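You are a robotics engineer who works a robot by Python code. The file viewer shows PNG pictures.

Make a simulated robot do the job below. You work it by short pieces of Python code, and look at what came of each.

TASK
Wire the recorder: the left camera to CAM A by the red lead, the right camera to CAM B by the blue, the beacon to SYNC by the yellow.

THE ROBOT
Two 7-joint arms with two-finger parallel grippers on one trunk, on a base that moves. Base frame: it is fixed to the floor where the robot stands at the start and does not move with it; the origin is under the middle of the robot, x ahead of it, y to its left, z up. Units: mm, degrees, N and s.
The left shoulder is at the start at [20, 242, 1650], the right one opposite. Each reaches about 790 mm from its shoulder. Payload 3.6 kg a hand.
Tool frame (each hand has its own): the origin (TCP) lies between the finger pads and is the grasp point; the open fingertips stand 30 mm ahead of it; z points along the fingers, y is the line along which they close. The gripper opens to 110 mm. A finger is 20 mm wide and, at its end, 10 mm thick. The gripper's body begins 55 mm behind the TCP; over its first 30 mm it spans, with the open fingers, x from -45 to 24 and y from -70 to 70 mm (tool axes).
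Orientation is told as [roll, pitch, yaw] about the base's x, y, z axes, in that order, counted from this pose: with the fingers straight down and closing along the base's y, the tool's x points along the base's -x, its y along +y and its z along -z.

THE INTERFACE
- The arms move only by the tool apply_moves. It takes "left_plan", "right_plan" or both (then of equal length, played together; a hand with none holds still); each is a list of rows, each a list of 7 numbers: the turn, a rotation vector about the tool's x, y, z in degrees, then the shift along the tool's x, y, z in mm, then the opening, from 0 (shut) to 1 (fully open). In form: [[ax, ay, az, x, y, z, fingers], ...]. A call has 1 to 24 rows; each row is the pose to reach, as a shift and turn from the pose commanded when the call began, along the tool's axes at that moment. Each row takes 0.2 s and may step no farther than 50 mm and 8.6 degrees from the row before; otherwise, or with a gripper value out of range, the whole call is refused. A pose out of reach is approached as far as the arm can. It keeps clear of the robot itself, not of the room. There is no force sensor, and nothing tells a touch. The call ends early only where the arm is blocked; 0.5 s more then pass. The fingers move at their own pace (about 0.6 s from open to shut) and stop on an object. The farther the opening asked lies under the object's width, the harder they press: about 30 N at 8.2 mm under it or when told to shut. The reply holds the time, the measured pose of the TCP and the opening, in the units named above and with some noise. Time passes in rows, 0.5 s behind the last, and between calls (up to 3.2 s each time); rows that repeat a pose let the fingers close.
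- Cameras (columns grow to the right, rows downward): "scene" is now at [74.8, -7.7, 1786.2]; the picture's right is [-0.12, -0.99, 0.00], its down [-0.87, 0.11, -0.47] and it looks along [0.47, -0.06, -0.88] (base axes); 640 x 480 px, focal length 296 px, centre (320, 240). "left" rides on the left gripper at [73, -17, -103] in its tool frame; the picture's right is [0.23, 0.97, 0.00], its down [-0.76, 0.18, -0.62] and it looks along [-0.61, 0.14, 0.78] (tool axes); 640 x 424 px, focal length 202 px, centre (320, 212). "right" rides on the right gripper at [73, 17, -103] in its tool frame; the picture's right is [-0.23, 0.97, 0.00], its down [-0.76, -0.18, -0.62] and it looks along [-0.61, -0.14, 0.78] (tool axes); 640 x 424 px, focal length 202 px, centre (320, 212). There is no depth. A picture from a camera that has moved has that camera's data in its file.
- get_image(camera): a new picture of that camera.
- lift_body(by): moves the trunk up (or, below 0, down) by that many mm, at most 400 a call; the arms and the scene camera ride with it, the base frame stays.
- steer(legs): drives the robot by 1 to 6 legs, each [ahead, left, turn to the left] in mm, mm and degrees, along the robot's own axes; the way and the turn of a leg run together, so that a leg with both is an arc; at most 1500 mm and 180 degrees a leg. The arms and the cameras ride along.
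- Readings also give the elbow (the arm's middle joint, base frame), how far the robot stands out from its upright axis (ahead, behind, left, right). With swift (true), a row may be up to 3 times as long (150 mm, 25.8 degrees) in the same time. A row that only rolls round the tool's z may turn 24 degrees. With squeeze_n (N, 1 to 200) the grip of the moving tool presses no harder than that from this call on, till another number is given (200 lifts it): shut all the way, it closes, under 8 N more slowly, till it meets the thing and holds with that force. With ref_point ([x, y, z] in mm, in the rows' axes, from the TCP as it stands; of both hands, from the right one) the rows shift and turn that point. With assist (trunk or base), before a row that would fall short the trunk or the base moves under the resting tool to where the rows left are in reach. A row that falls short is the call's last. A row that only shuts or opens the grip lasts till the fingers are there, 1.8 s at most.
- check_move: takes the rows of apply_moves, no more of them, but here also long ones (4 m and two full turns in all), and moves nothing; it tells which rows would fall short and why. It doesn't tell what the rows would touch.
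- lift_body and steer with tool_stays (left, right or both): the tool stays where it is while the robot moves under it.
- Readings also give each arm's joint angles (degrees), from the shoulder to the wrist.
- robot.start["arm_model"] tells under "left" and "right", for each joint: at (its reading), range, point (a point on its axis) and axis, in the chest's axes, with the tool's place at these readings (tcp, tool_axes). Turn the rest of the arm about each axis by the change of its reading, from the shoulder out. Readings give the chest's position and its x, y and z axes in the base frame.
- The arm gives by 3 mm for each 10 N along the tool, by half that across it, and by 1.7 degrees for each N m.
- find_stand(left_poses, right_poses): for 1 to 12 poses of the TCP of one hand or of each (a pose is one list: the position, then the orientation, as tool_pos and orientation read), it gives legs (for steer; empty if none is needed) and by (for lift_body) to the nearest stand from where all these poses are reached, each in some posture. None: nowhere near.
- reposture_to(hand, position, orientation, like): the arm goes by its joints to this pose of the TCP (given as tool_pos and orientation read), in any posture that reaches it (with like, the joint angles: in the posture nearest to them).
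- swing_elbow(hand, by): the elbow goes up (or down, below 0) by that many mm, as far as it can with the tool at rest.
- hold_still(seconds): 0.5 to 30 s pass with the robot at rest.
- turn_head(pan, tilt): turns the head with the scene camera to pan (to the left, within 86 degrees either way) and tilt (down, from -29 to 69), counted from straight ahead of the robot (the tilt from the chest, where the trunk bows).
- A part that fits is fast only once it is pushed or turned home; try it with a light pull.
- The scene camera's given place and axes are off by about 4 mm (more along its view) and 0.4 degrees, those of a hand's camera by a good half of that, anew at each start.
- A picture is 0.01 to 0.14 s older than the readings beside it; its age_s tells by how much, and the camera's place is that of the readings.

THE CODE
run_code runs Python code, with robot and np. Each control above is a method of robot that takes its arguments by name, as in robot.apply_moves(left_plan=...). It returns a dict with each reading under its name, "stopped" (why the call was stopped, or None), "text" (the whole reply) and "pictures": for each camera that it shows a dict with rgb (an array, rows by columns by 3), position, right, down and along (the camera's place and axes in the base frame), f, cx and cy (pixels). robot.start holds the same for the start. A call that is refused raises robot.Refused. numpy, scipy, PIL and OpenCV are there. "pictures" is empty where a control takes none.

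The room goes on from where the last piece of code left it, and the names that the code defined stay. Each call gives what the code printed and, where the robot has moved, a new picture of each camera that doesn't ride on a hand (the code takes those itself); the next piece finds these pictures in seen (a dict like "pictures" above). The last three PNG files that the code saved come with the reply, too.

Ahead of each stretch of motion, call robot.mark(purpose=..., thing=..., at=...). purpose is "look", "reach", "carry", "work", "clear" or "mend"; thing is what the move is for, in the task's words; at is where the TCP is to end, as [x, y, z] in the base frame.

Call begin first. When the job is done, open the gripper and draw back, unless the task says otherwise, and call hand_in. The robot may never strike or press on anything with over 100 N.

Request:
begin()

```text
The code runs in /workdir/runs/start0.
t: 0.0
left_tool_pos: [365.4, 544.3, 1198.7]
left_orientation: [0.0, 0.0, 0.0]
left_finger_gap: 109.8
left_joint angles: [12.4, 34.4, 12.9, 69.1, 65.6, -111.5, 14.4]
left_elbow: [103.6, 423.1, 1409.1]
right_tool_pos: [329.4, -116.6, 1134.6]
right_orientation: [0.0, 0.0, 0.0]
right_finger_gap: 110.0
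right_joint angles: [1.4, -3.7, -19.0, 90.3, 34.4, -113.7, 56.5]
right_elbow: [54.1, -211.0, 1339.4]
trunk travel left (down, up): [-763.0, 0.0]
robot x, y, heading: [-0.3, -1.4, 0.1]
stands out: [414.0, 270.0, 614.0, 298.0]
chest position: [0.5, 1.2, 1650.0]
chest axes: [[1.0, 0.0, 0.0008], [0.0, 1.0, -0.0002], [-0.0008, 0.0002, 1.0]]
head pan, tilt: [-7.1, 61.7]
at 0 s; pictures: scene
```

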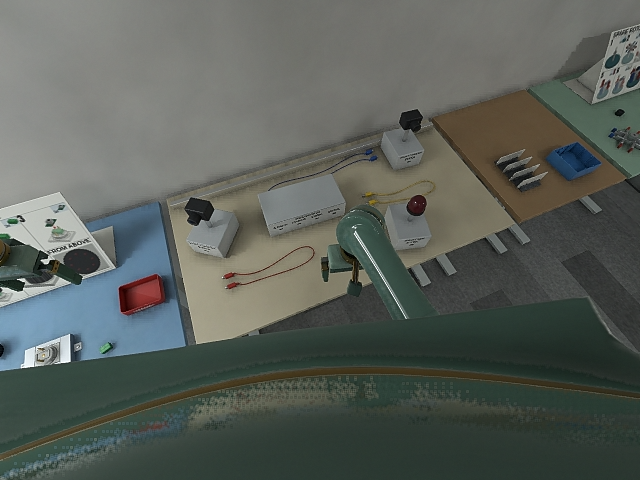

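```python
from PIL import Image
import cv2
print(robot.start.keys())
print(robot.start['arm_model'])
def save(p,name,crop=None,scale=1):
    im=Image.fromarray(p['rgb'])
    if crop: im=im.crop(crop)
    if scale!=1: im=im.resize((int(im.width*scale),int(im.height*scale)),Image.LANCZOS)
    im.save(name)
r=robot.get_image(camera='scene')
S0=r['pictures']['scene']
print({k:v for k,v in S0.items() if k!='rgb'})
save(S0,'s.png',(150,90,520,350),4)
L0=robot.get_image(camera='left')['pictures']['left']
R0=robot.get_image(camera='right')['pictures']['right']
save(L0,'l.png',None,2);save(R0,'r.png',None,2)
```

```text
dict_keys(['stopped', 'text', 't', 'left_tool_pos', 'left_orientation', 'left_finger_gap', 'left_joint angles', 'left_elbow', 'right_tool_pos', 'right_orientation', 'right_finger_gap', 'right_joint angles', 'right_elbow', 'trunk travel left (down, up)', 'robot x, y, heading', 'stands out', 'chest position', 'chest axes', 'head pan, tilt', 'pictures', 'arm_model'])
{'left': {'at': [12.4, 34.38, 12.89, 69.13, 65.62, -111.52, 14.41], 'range': [[-66.0, 170.0], [-23.0, 147.0], [-147.0, 147.0], [2.0, 144.0], [-164.0, 164.0], [-164.0, 164.0], [-172.0, 172.0]], 'point': [[19.6, 173.4, 0.3], [19.6, 241.4, 0.3], [36.2, 294.3, -75.1], [101.9, 423.0, -241.4], [182.6, 470.9, -264.7], [364.2, 544.0, -260.0], [364.2, 544.0, -315.0]], 'axis': [[0.0, -1.0, -0.0002], [0.9766, 0.0, 0.2149], [-0.1774, -0.5649, 0.8059], [0.3361, -0.8044, -0.4898], [-0.9275, -0.3731, -0.0236], [-0.2146, -0.8388, 0.5004], [0.0014, 0.0, 1.0]], 'slides': [False, False, False, False, False, False, False], 'tcp': [364.0, 544.0, -450.0], 'tool_axes': [[-1.0, -0.0003, 0.0014], [-0.0003, 1.0, 0.0], [-0.0014, 0.0, -1.0]]}, 'right': {'at': [1.42, -3.75, -19.05, 90.32, 34.38, -113.72, 56.46], 'range': [[-66.0, 170.0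], [-23.0, 147.0], [-147.0, 147.0], [2.0, 144.0], [-164.0, 164.0], [-164.0, 164.0], [-172.0, 172.0]], 'point': [[19.6, -174.0, 0.2], [19.6, -242.0, 0.2], [21.9, -235.9, -93.2], [54.9, -212.1, -309.7], [142.8, -180.1, -334.1], [327.8, -116.4, -324.2], [327.7, -116.4, -379.2]], 'axis': [[0.0, -1.0, -0.0002], [-0.9997, 0.0, -0.0251], [0.025, 0.0655, -0.9975], [0.3278, -0.9432, -0.0537], [0.9443, 0.3253, 0.0506], [0.7214, -0.4784, -0.5007], [-0.0008, -0.0001, -1.0]], 'slides': [False, False, False, False, False, False, False], 'tcp': [327.6, -116.4, -514.2], 'tool_axes': [[-1.0, 0.0, 0.0008], [0.0, 1.0, -0.0001], [-0.0008, -0.0001, -1.0]]}}
{'position': array([  74.8,   -7.7, 1786.2]), 'right': array([-1.230e-01, -9.924e-01,  2.000e-04]), 'down': array([-0.8737,  0.1082, -0.4743]), 'along': array([ 0.4707, -0.0585, -0.8804]), 'f': 295.8, 'cx': 320.0, 'cy': 240.0, 'age_s': 0.039}
at 0 s; pictures: s.png, l.png, r.png
```

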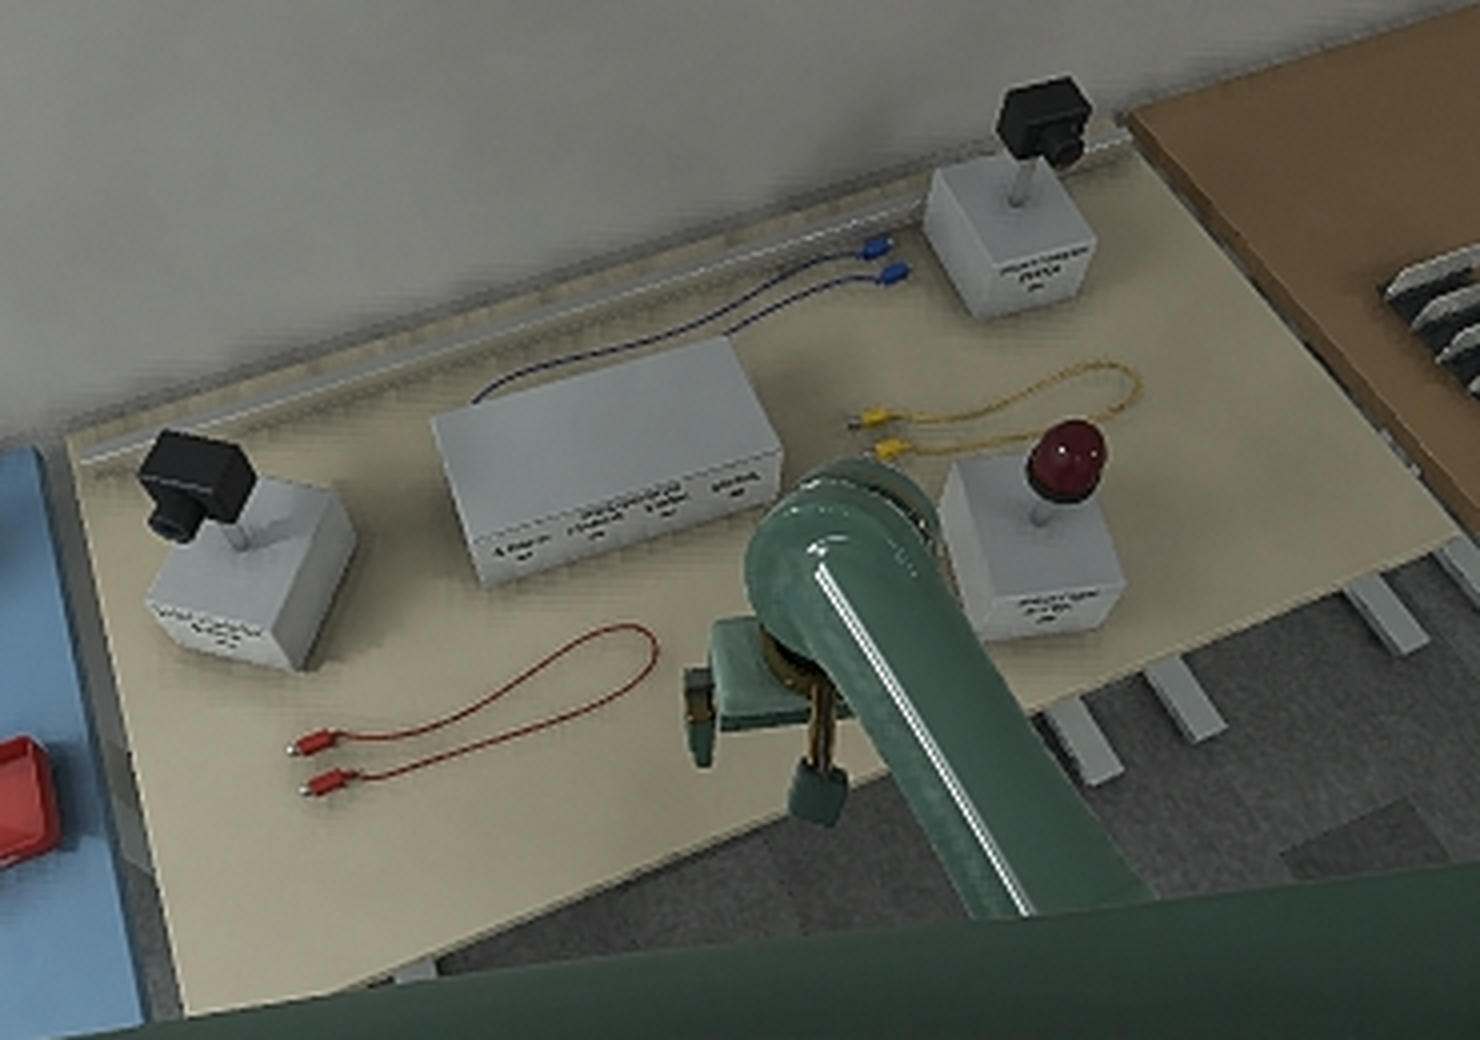

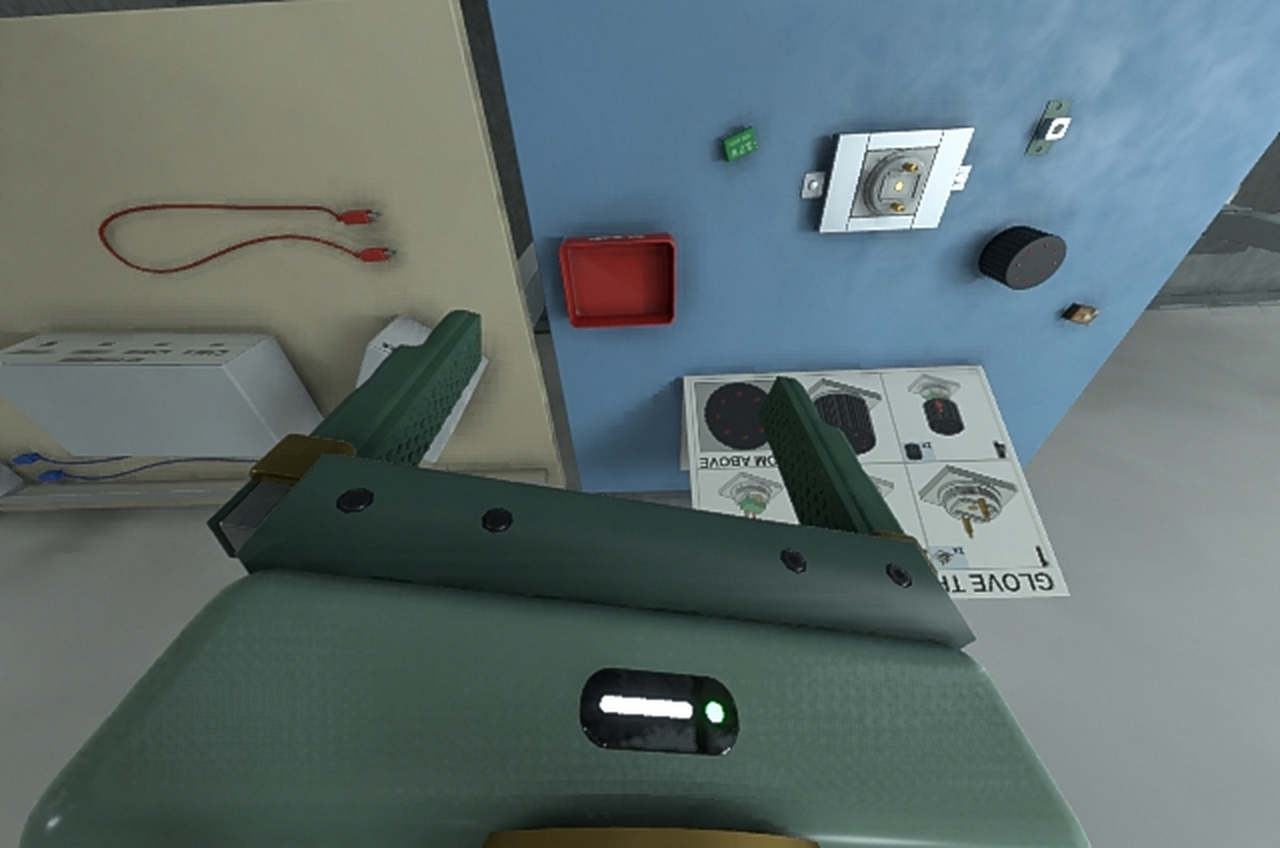

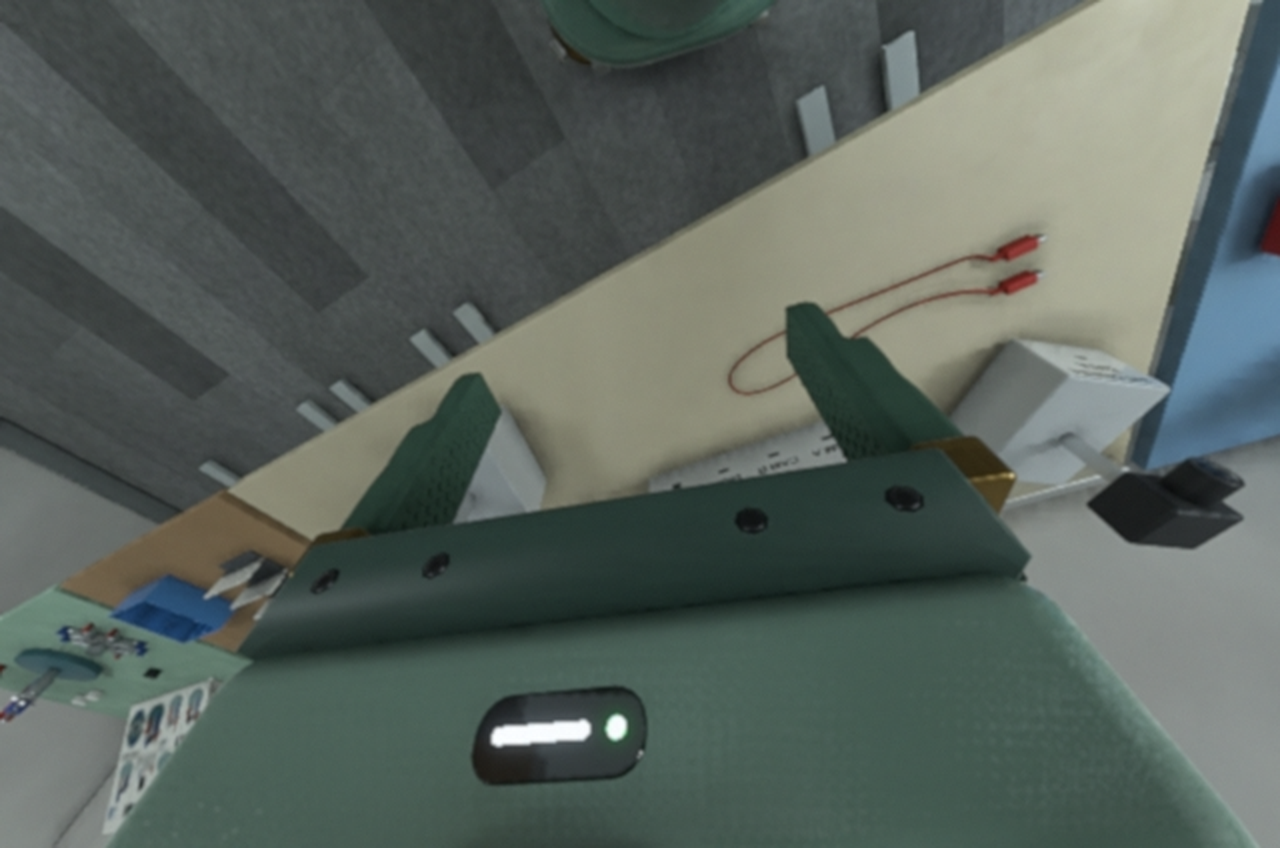

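```python
def ray(p,u,v):
    d=np.array(p['along'])+np.array(p['right'])*(u-p['cx'])/p['f']+np.array(p['down'])*(v-p['cy'])/p['f']
    return np.array(p['position'],float),d/np.linalg.norm(d)
def tri(obs):
    A=np.zeros((3,3));b=np.zeros(3)
    rs=[ray(*o) for o in obs]
    for o,d in rs:
        M=np.eye(3)-np.outer(d,d);A+=M;b+=M@o
    x=np.linalg.solve(A,b)
    return x,[round(float(np.linalg.norm(np.cross(x-o,d))),1) for o,d in rs]
def proj(p,X):
    d=np.array(X,float)-p['position']
    z=d@p['along']
    return np.array([p['cx']+p['f']*(d@p['right'])/z,p['cy']+p['f']*(d@p['down'])/z])
def onz(p,u,v,z):
    o,d=ray(p,u,v);return o+d*(z-o[2])/d[2]
np.set_printoptions(precision=1,suppress=True)
sc=lambda x,y:(S0,150+x/4,90+y/4)
print(tri([sc(316,741),(L0,375/2,255/2),(R0,1018/2,282/2)]))
print(tri([sc(325,783),(L0,357/2,217/2),(R0,1018/2,248/2)]))
print('loop',tri([sc(657,650),(L0,100/2,232/2),(R0,730/2,378/2)]))
print('rec top front left',tri([sc(468,541),(L0,224/2,363/2)]))
print('rec bot front left',tri([sc(484,588),(L0,273/2,336/2)]))
print('cam box',tri([sc(302,670),(R0,1016/2,339/2)]),tri([sc(146,601),(R0,1169/2,388/2)]))
print('blue',tri([sc(893,273),(L0,27/2,458/2)]),tri([sc(876,248),(L0,50/2,476/2)]))
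save(S0,'s.png',(250,165,370,255),10)
save(L0,'l.png',(0,130,260,260),5)
save(R0,'r.png',(300,100,620,290),4)
```

```text
(array([497.4, 260.4, 806.8]), [3.2, 2.9, 3.4])
(array([458.1, 249.5, 807.9]), [5.4, 3.8, 4.2])
loop (array([550.1, -48.7, 799.9]), [3.8, 2.2, 2.7])
rec top front left (array([635.4, 111.4, 888.5]), [1.2, 1.2])
rec bot front left (array([637.1, 110. , 807.2]), [2.9, 2.9])
cam box (array([569.1, 278.6, 805.1]), [0.6, 0.6]) (array([618. , 394.9, 875.6]), [0.0, 0.0])
blue (array([ 973.4, -355.4,  810.6]), [0.1, 0.1]) (array([1012.3, -344. ,  811.5]), [0.8, 0.8])
at 0 s; pictures: s.png, l.png, r.png
```

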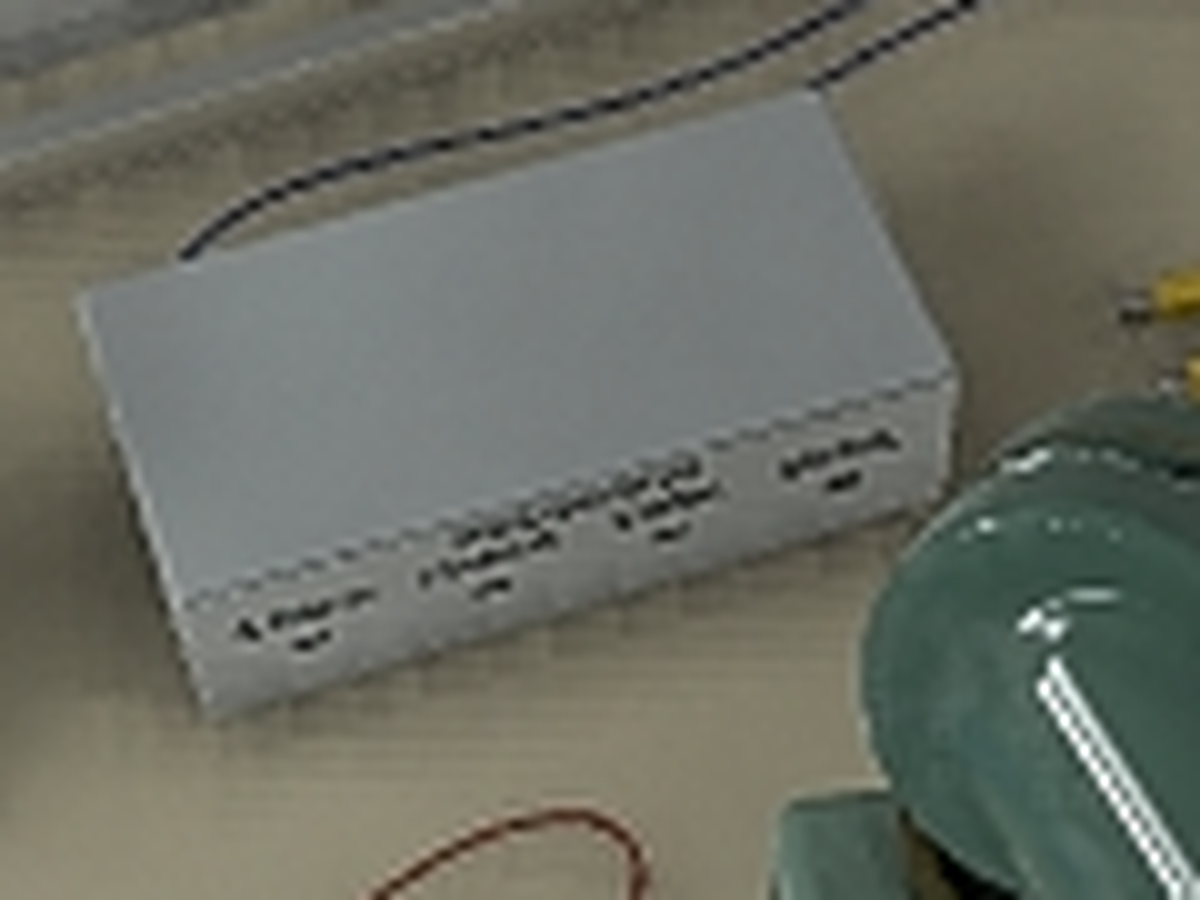

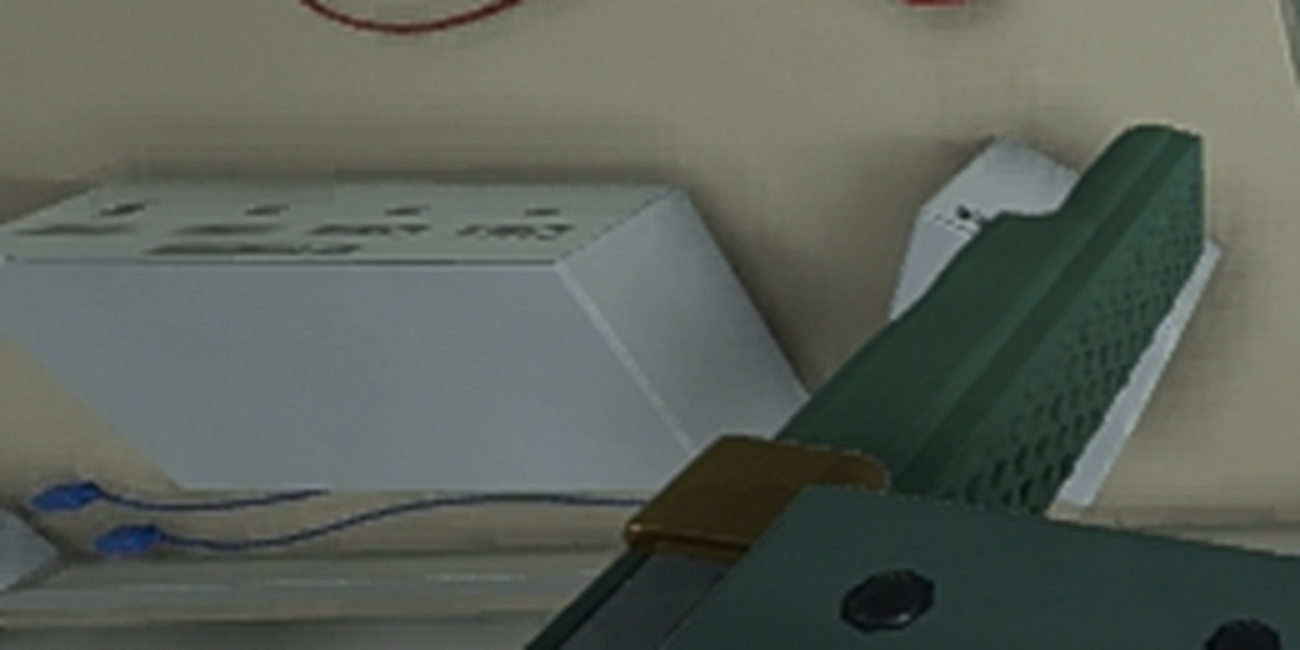

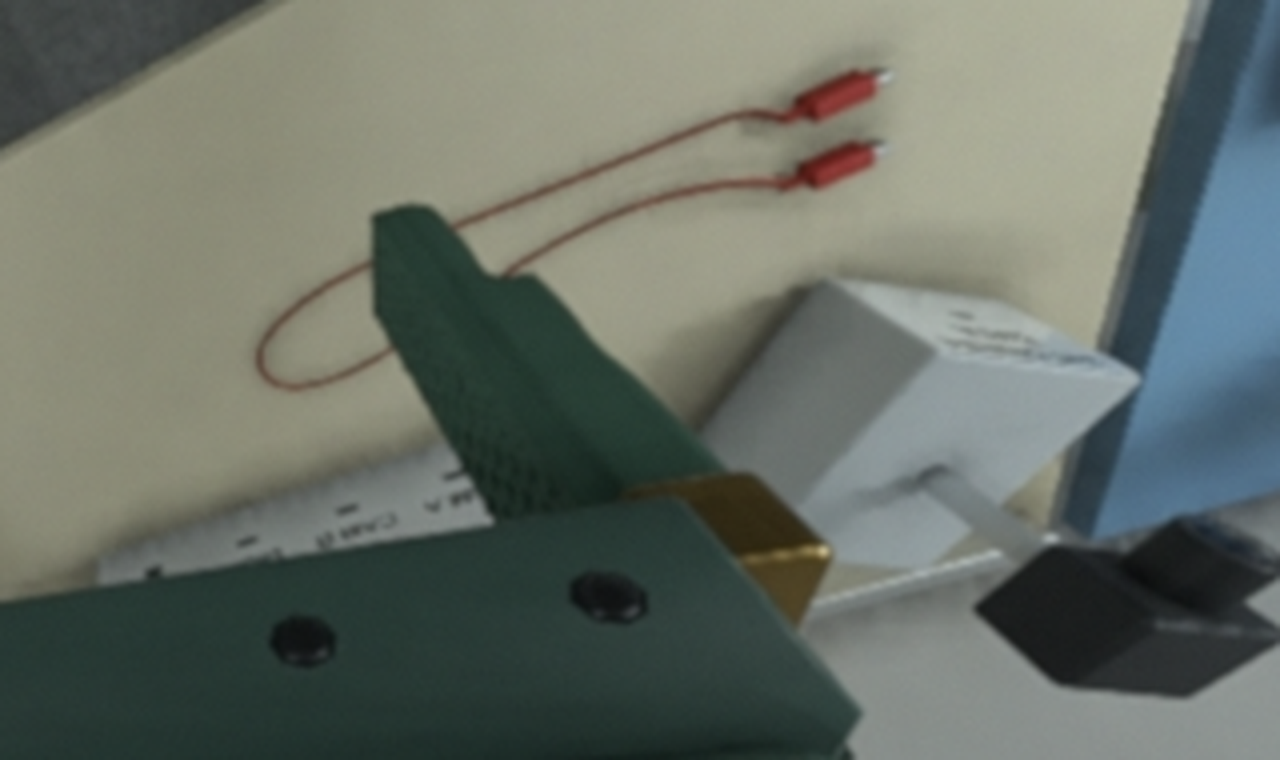

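```python
def avg(cam,n=8):
    ps=[robot.get_image(camera=cam)['pictures'][cam] for i in range(n)]
    p=dict(ps[-1]); p['rgbf']=np.mean([q['rgb'].astype(float) for q in ps],0); p['rgb']=np.clip(p['rgbf']+.5,0,255).astype(np.uint8)
    for k in ('position','right','down','along'): p[k]=np.mean([q[k] for q in ps],0)
    return p
S0=avg('scene');L0=avg('left');R0=avg('right')
def topview(p,z,name,x0=250,x1=1200,y0=-900,y1=500,s=1.0):
    xs=np.arange(x1,x0,-1/s);ys=np.arange(y1,y0,-1/s)
    Y,X=np.meshgrid(ys,xs)
    P=np.stack([X,Y,np.full_like(X,z)],-1)-p['position']
    zz=P@p['along'];u=p['cx']+p['f']*(P@p['right'])/zz;v=p['cy']+p['f']*(P@p['down'])/zz
    u[zz<1]=-10
    im=cv2.remap(p['rgb'],(u-.5).astype(np.float32),(v-.5).astype(np.float32),cv2.INTER_CUBIC)
    g=100 if (x1-x0)>400 else 20
    for x in range(int(np.ceil(x0/g))*g,int(x1)+1,g):
        r=int((x1-x)*s);cv2.line(im,(0,r),(12,r),(255,255,0),1);cv2.putText(im,str(x),(14,r+4),0,.45,(255,255,0),1)
    for y in range(int(np.ceil(y0/g))*g,int(y1)+1,g):
        c=int((y1-y)*s);cv2.line(im,(c,0),(c,12),(255,255,0),1);cv2.putText(im,str(y),(c-15,26),0,.45,(255,255,0),1)
    Image.fromarray(im).save(name)
topview(S0,805,'t.png')
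for n,(x,y),z in [('tab FL',(190,1015),803),('tab BL',(68,438),803),('tab BR',(1126,118),803),('tab FR',(1460,537),803),
 ('rec FLb',(484,588),803),('rec FRb',(779,501),803),('rec FLt',(468,541),888),('rec FRt',(783,445),888),('rec BLt',(432,418),888),('rec BRt',(727,337),888),
 ('lc FRb',(302,670),803),('lc FLb',(175,645),803),('lc FLt',(146,601),878),('lc FRt',(278,624),878),('lc BRt',(332,491),878),
 ('rc FLb',(977,320),803),('rc FRb',(1076,294),803),('rc FLt',(987,270),878),('rc FRt',(1096,240),878),('rc BLt',(935,170),878),
 ('be FLb',(985,643),803),('be FRb',(1102,629),803),('be FLt',(988,600),878),('be FRt',(1126,580),878),('be BLt',(955,462),878),
 ('y1',(874,417),808),('y2',(890,448),808)]:
    print(n,onz(*sc(x,y),z))
save(S0,'s.png',(360,100,450,260),7)
```

```text
tab FL [276.9 359.  803. ]
tab BL [863.2 522.7 803. ]
tab BR [1191.3 -689.8  803. ]
tab FR [ 576.3 -833.9  803. ]
rec FLb [636.2 110.  803. ]
rec FRb [ 698.7 -183.8  803. ]
rec FLt [637.  111.7 888. ]
rec FRt [ 705.4 -182.3  888. ]
rec BLt [776.5 140.1 888. ]
rec BRt [ 839.8 -149.1  888. ]
lc FRb [570.8 279.  803. ]
lc FLb [610.9 396.3 803. ]
lc FLt [616.6 393.9 878. ]
lc FRt [579.6 278.9 878. ]
lc BRt [712.3 234.8 878. ]
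rc FLb [ 902.4 -434.2  803. ]
rc FRb [ 925.4 -550.9  803. ]
rc FLt [ 903.4 -428.   878. ]
rc FRt [ 930.3 -551.   878. ]
rc BLt [1051.9 -407.5  878. ]
be FLb [ 520.9 -347.7  803. ]
be FRb [ 521.7 -459.4  803. ]
be FLt [ 527.4 -334.6  878. ]
be FRt [ 532. -460.  878.]
be BLt [ 673.7 -339.9  878. ]
y1 [ 784.7 -296.1  808. ]
y2 [ 744.6 -304.4  808. ]
at 0 s; pictures: t.png, s.png
```

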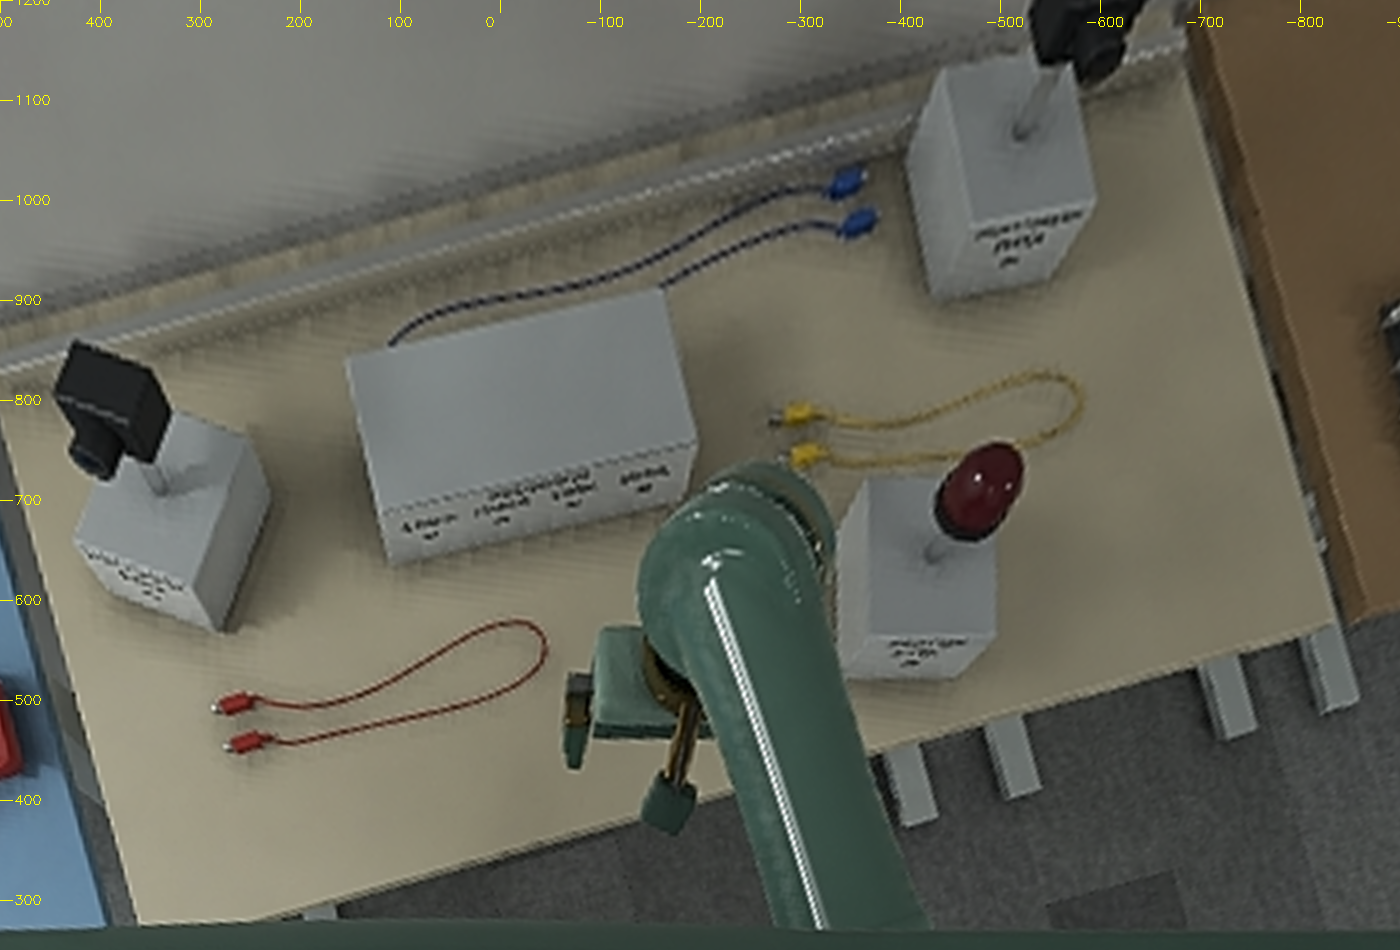

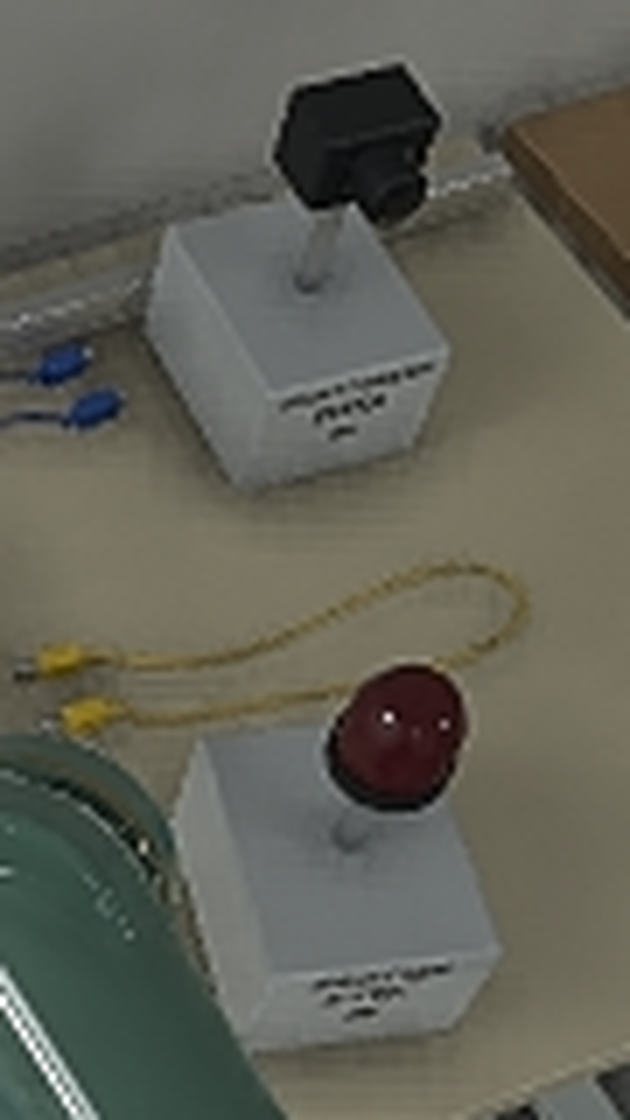

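```python
np.set_printoptions(precision=2,suppress=True)
for i in range(3):
    r=robot.get_image(camera='left'); p=r['pictures']['left']
    print(r.keys() if i==0 else '',p['position'],p['along']*100,p['age_s'])
print(r['text'])
def fs(**k):
    try:
        r=robot.find_stand(**k); print(r['text'])
    except Exception as e: print('ERR',e)
t=-20
red=[[497,260,833,0,t,104],[458,249,833,0,t,104],[560,345,870,0,t,-19],[620,65,870,0,t,12]]
blue=[[973,-345,833,0,t,-70],[1012,-334,833,0,t,-70],[885,-497,870,0,t,12],[635,-5,870,0,t,12]]
yel=[[785,-306,833,0,t,104],[745,-314,833,0,t,104],[490,-400,870,0,t,0],[660,-148,870,0,t,12]]
for n,P in [('red',red),('blue',blue),('blue3',blue[:3]),('yel',yel)]:
    print(n);fs(left_poses=P);fs(right_poses=P)
```

```text
dict_keys(['stopped', 'text', 'taken', 'pictures']) [ 293.3  528.  1300.3] [ 60.6   14.17 -78.27] 0.022
 [ 293.3  528.  1300.3] [ 60.6   14.17 -78.27] 0.022
 [ 293.3  528.  1300.3] [ 60.6   14.17 -78.27] 0.022
taken
red
legs: []
by: -600.0
legs: [[75.0, 300.0, 0.0]]
by: -500.0
blue
legs: [[300.0, -300.0, 0.0], [0.0, 0.0, -60.0]]
by: -500.0
legs: [[300.0, -150.0, 0.0], [0.0, 0.0, 30.0]]
by: -500.0
blue3
legs: [[300.0, -225.0, 0.0], [0.0, 0.0, -60.0]]
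by: -500.0
legs: [[300.0, -150.0, 0.0], [0.0, 0.0, 30.0]]
by: -500.0
yel
legs: [[75.0, -150.0, 0.0], [0.0, 0.0, -60.0]]
by: -700.0
legs: [[225.0, -75.0, 0.0], [0.0, 0.0, 30.0]]
by: -400.0
at 0 s; pictures: scene
```

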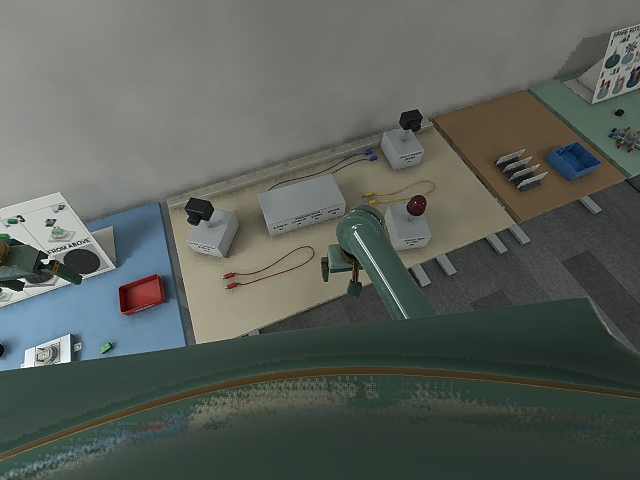

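```python
robot.mark(purpose='reach',thing='red lead',at=[458,249,960])
r=robot.lift_body(by=-130)
print(r['text'])
S1=avg('scene',4);L1=avg('left',4);R1=avg('right',4)
r=robot.lift_body(by=-300,tool_stays='both')
print(r['text'])
S2=avg('scene',6);L2=avg('left',4);R2=avg('right',4)
save(S2,'s.png',None,2);save(L2,'l.png',None,2);save(R2,'r.png',None,2)
```

```text
t: 2.1
left_tool_pos: [365.8, 545.3, 1070.1]
left_orientation: [0.0, 0.1, 0.0]
left_finger_gap: 109.8
left_joint angles: [10.9, 42.0, 2.3, 69.6, 73.7, -105.0, 18.0]
left_elbow: [94.7, 449.5, 1300.4]
right_tool_pos: [327.6, -115.0, 1005.9]
right_orientation: [0.0, 0.0, 0.0]
right_finger_gap: 110.0
right_joint angles: [1.4, -3.7, -19.1, 90.6, 34.3, -113.7, 56.5]
right_elbow: [54.2, -209.9, 1211.9]
trunk travel left (down, up): [-633.0, 130.0]
robot x, y, heading: [-0.3, -1.4, 0.1]
stands out: [415.0, 270.0, 615.0, 298.0]
chest position: [1.2, 0.1, 1519.8]
chest axes: [[1.0, 0.0, -0.0042], [0.0, 1.0, -0.0001], [0.0042, 0.0001, 1.0]]
head pan, tilt: [-7.1, 61.7]
t: 2.6
left_tool_pos: [365.9, 545.2, 1069.7]
left_orientation: [0.0, 0.1, 0.0]
left_finger_gap: 109.8
left_joint angles: [10.9, 42.0, 2.3, 69.5, 73.7, -105.0, 17.9]
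left_elbow: [93.2, 452.6, 1296.5]
right_tool_pos: [327.8, -115.0, 1005.7]
right_orientation: [0.0, 0.0, 0.0]
right_finger_gap: 110.0
right_joint angles: [1.4, -3.7, -19.2, 90.6, 34.3, -113.7, 56.5]
right_elbow: [59.1, -211.4, 1210.4]
right hand out of reach, approached as far as the arm can: row 1
trunk travel left (down, up): [-632.0, 131.0]
robot x, y, heading: [-0.3, -1.4, 0.1]
stands out: [415.0, 270.0, 615.0, 298.0]
chest position: [1.3, 0.3, 1519.8]
chest axes: [[1.0, 0.0, -0.0042], [0.0, 1.0, -0.0002], [0.0042, 0.0002, 1.0]]
head pan, tilt: [-7.1, 61.7]
at 3 s; pictures: scene, s.png, l.png, r.png
```

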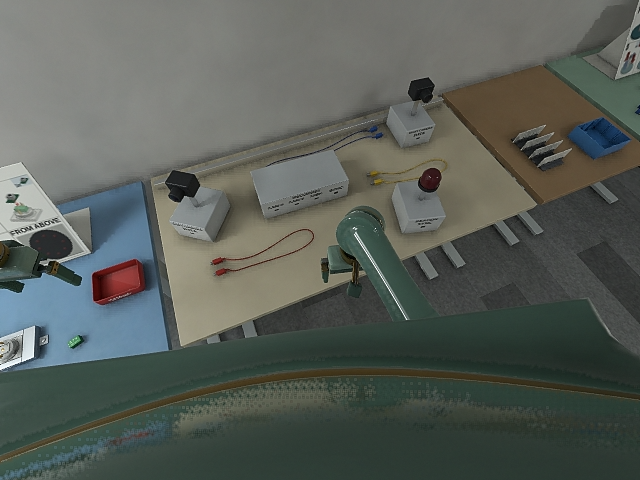

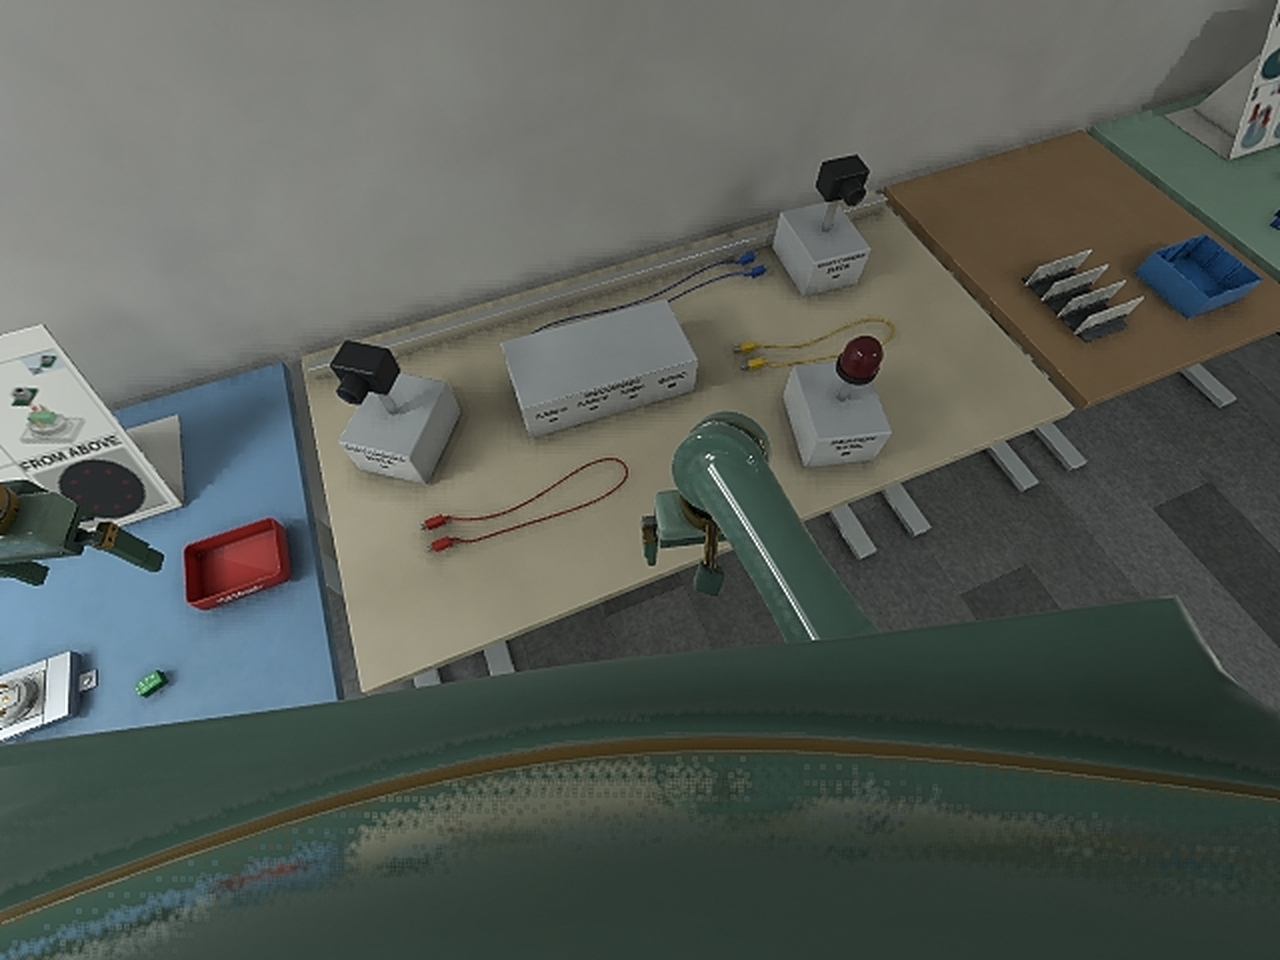

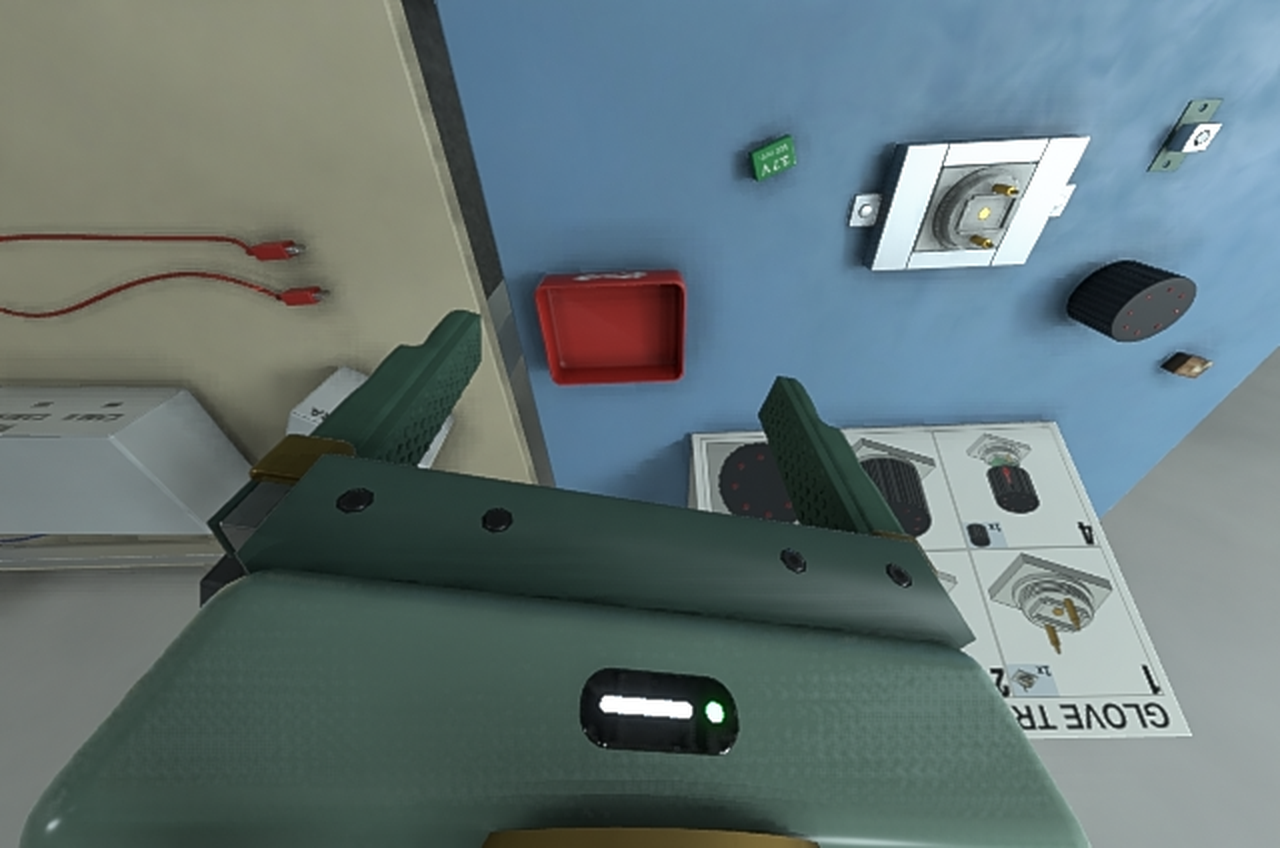

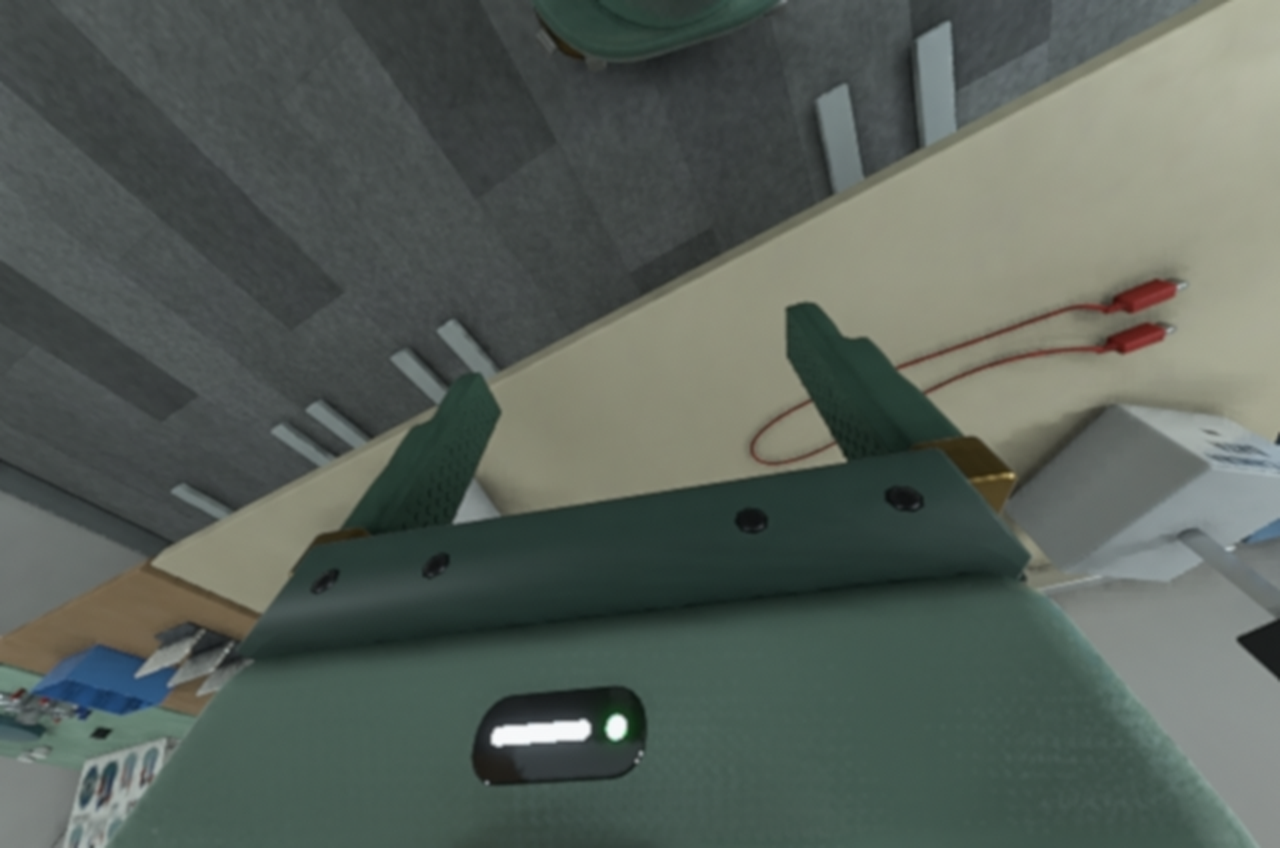

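```python
from scipy.spatial.transform import Rotation as Rot, Slerp
from scipy.optimize import least_squares
R00=np.diag([-1.,1,-1])
def Rm(o): return Rot.from_euler('xyz',o,degrees=True).as_matrix()@R00
def Eo(R): return Rot.from_matrix(R@R00).as_euler('xyz',degrees=True)
AM=robot.start['arm_model']
def fk(h,q):
    m=AM[h];R=np.eye(3);t=np.zeros(3);pts=[]
    for i in range(7):
        a=np.array(m['axis'][i]);a=a/np.linalg.norm(a);p=np.array(m['point'][i])
        pts.append(R@p+t)
        Ri=Rot.from_rotvec(a*np.radians(q[i]-m['at'][i])).as_matrix()
        t=R@(p-Ri@p)+t;R=R@Ri
    return R@np.array(m['tcp'])+t,R@np.array(m['tool_axes']).T,pts
def ik(h,P,R,q0,chest,w=0.05):
    cp,cR=chest
    Pl=cR.T@(np.array(P)-cp);Rl=cR.T@R
    rg=np.array(AM[h]['range'])
    def f(q):
        p,r,_=fk(h,q)
        return np.r_[p-Pl,300*Rot.from_matrix(r.T@Rl).as_rotvec(),w*(q-q0)]
    s=least_squares(f,np.clip(q0,rg[:,0]+3.1,rg[:,1]-3.1),bounds=(rg[:,0]+3,rg[:,1]-3))
    return s.x,np.linalg.norm(s.fun[:6]),cR@fk(h,s.x)[2][3]+cp
ST=r
def chest(r): return np.array(r['chest position']),np.array(r['chest axes']).T
c=chest(r)
for h in('left','right'):
    p,R,_=fk(h,r[h+'_joint angles']);print(c[1]@p+c[0],r[h+'_tool_pos'],Eo(c[1]@R))
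def chk(**k):
    try: print(robot.check_move(**k)['text'])
    except Exception as e: print('ERR',e)
chk(right_plan=[[0,0,0,0,0,-50,1],[0,0,0,0,0,-150,1],[0,0,0,0,0,-300,1]])
chk(right_plan=[[0,0,0,0,-100,-50,1],[0,0,0,0,-200,-150,1],[0,0,0,0,-200,-400,1]])
chk(left_plan=[[0,0,0,0,0,-50,1],[0,0,0,0,0,-150,1],[0,0,0,0,0,-300,1]])
save(S2,'s.png',(250,150,390,230),9)
save(L2,'l.png',(100,105,190,165),12)
```

```text
[ 363.23  544.79 1069.6 ] [365.9, 545.2, 1069.7] [-0.03  0.09  0.03]
[ 327.41 -115.83 1005.48] [327.8, -115.0, 1005.7] [-0.04 -0.    0.08]
every row is in reach
every row is in reach
every row is in reach
at 3 s; pictures: scene, s.png, l.png
```

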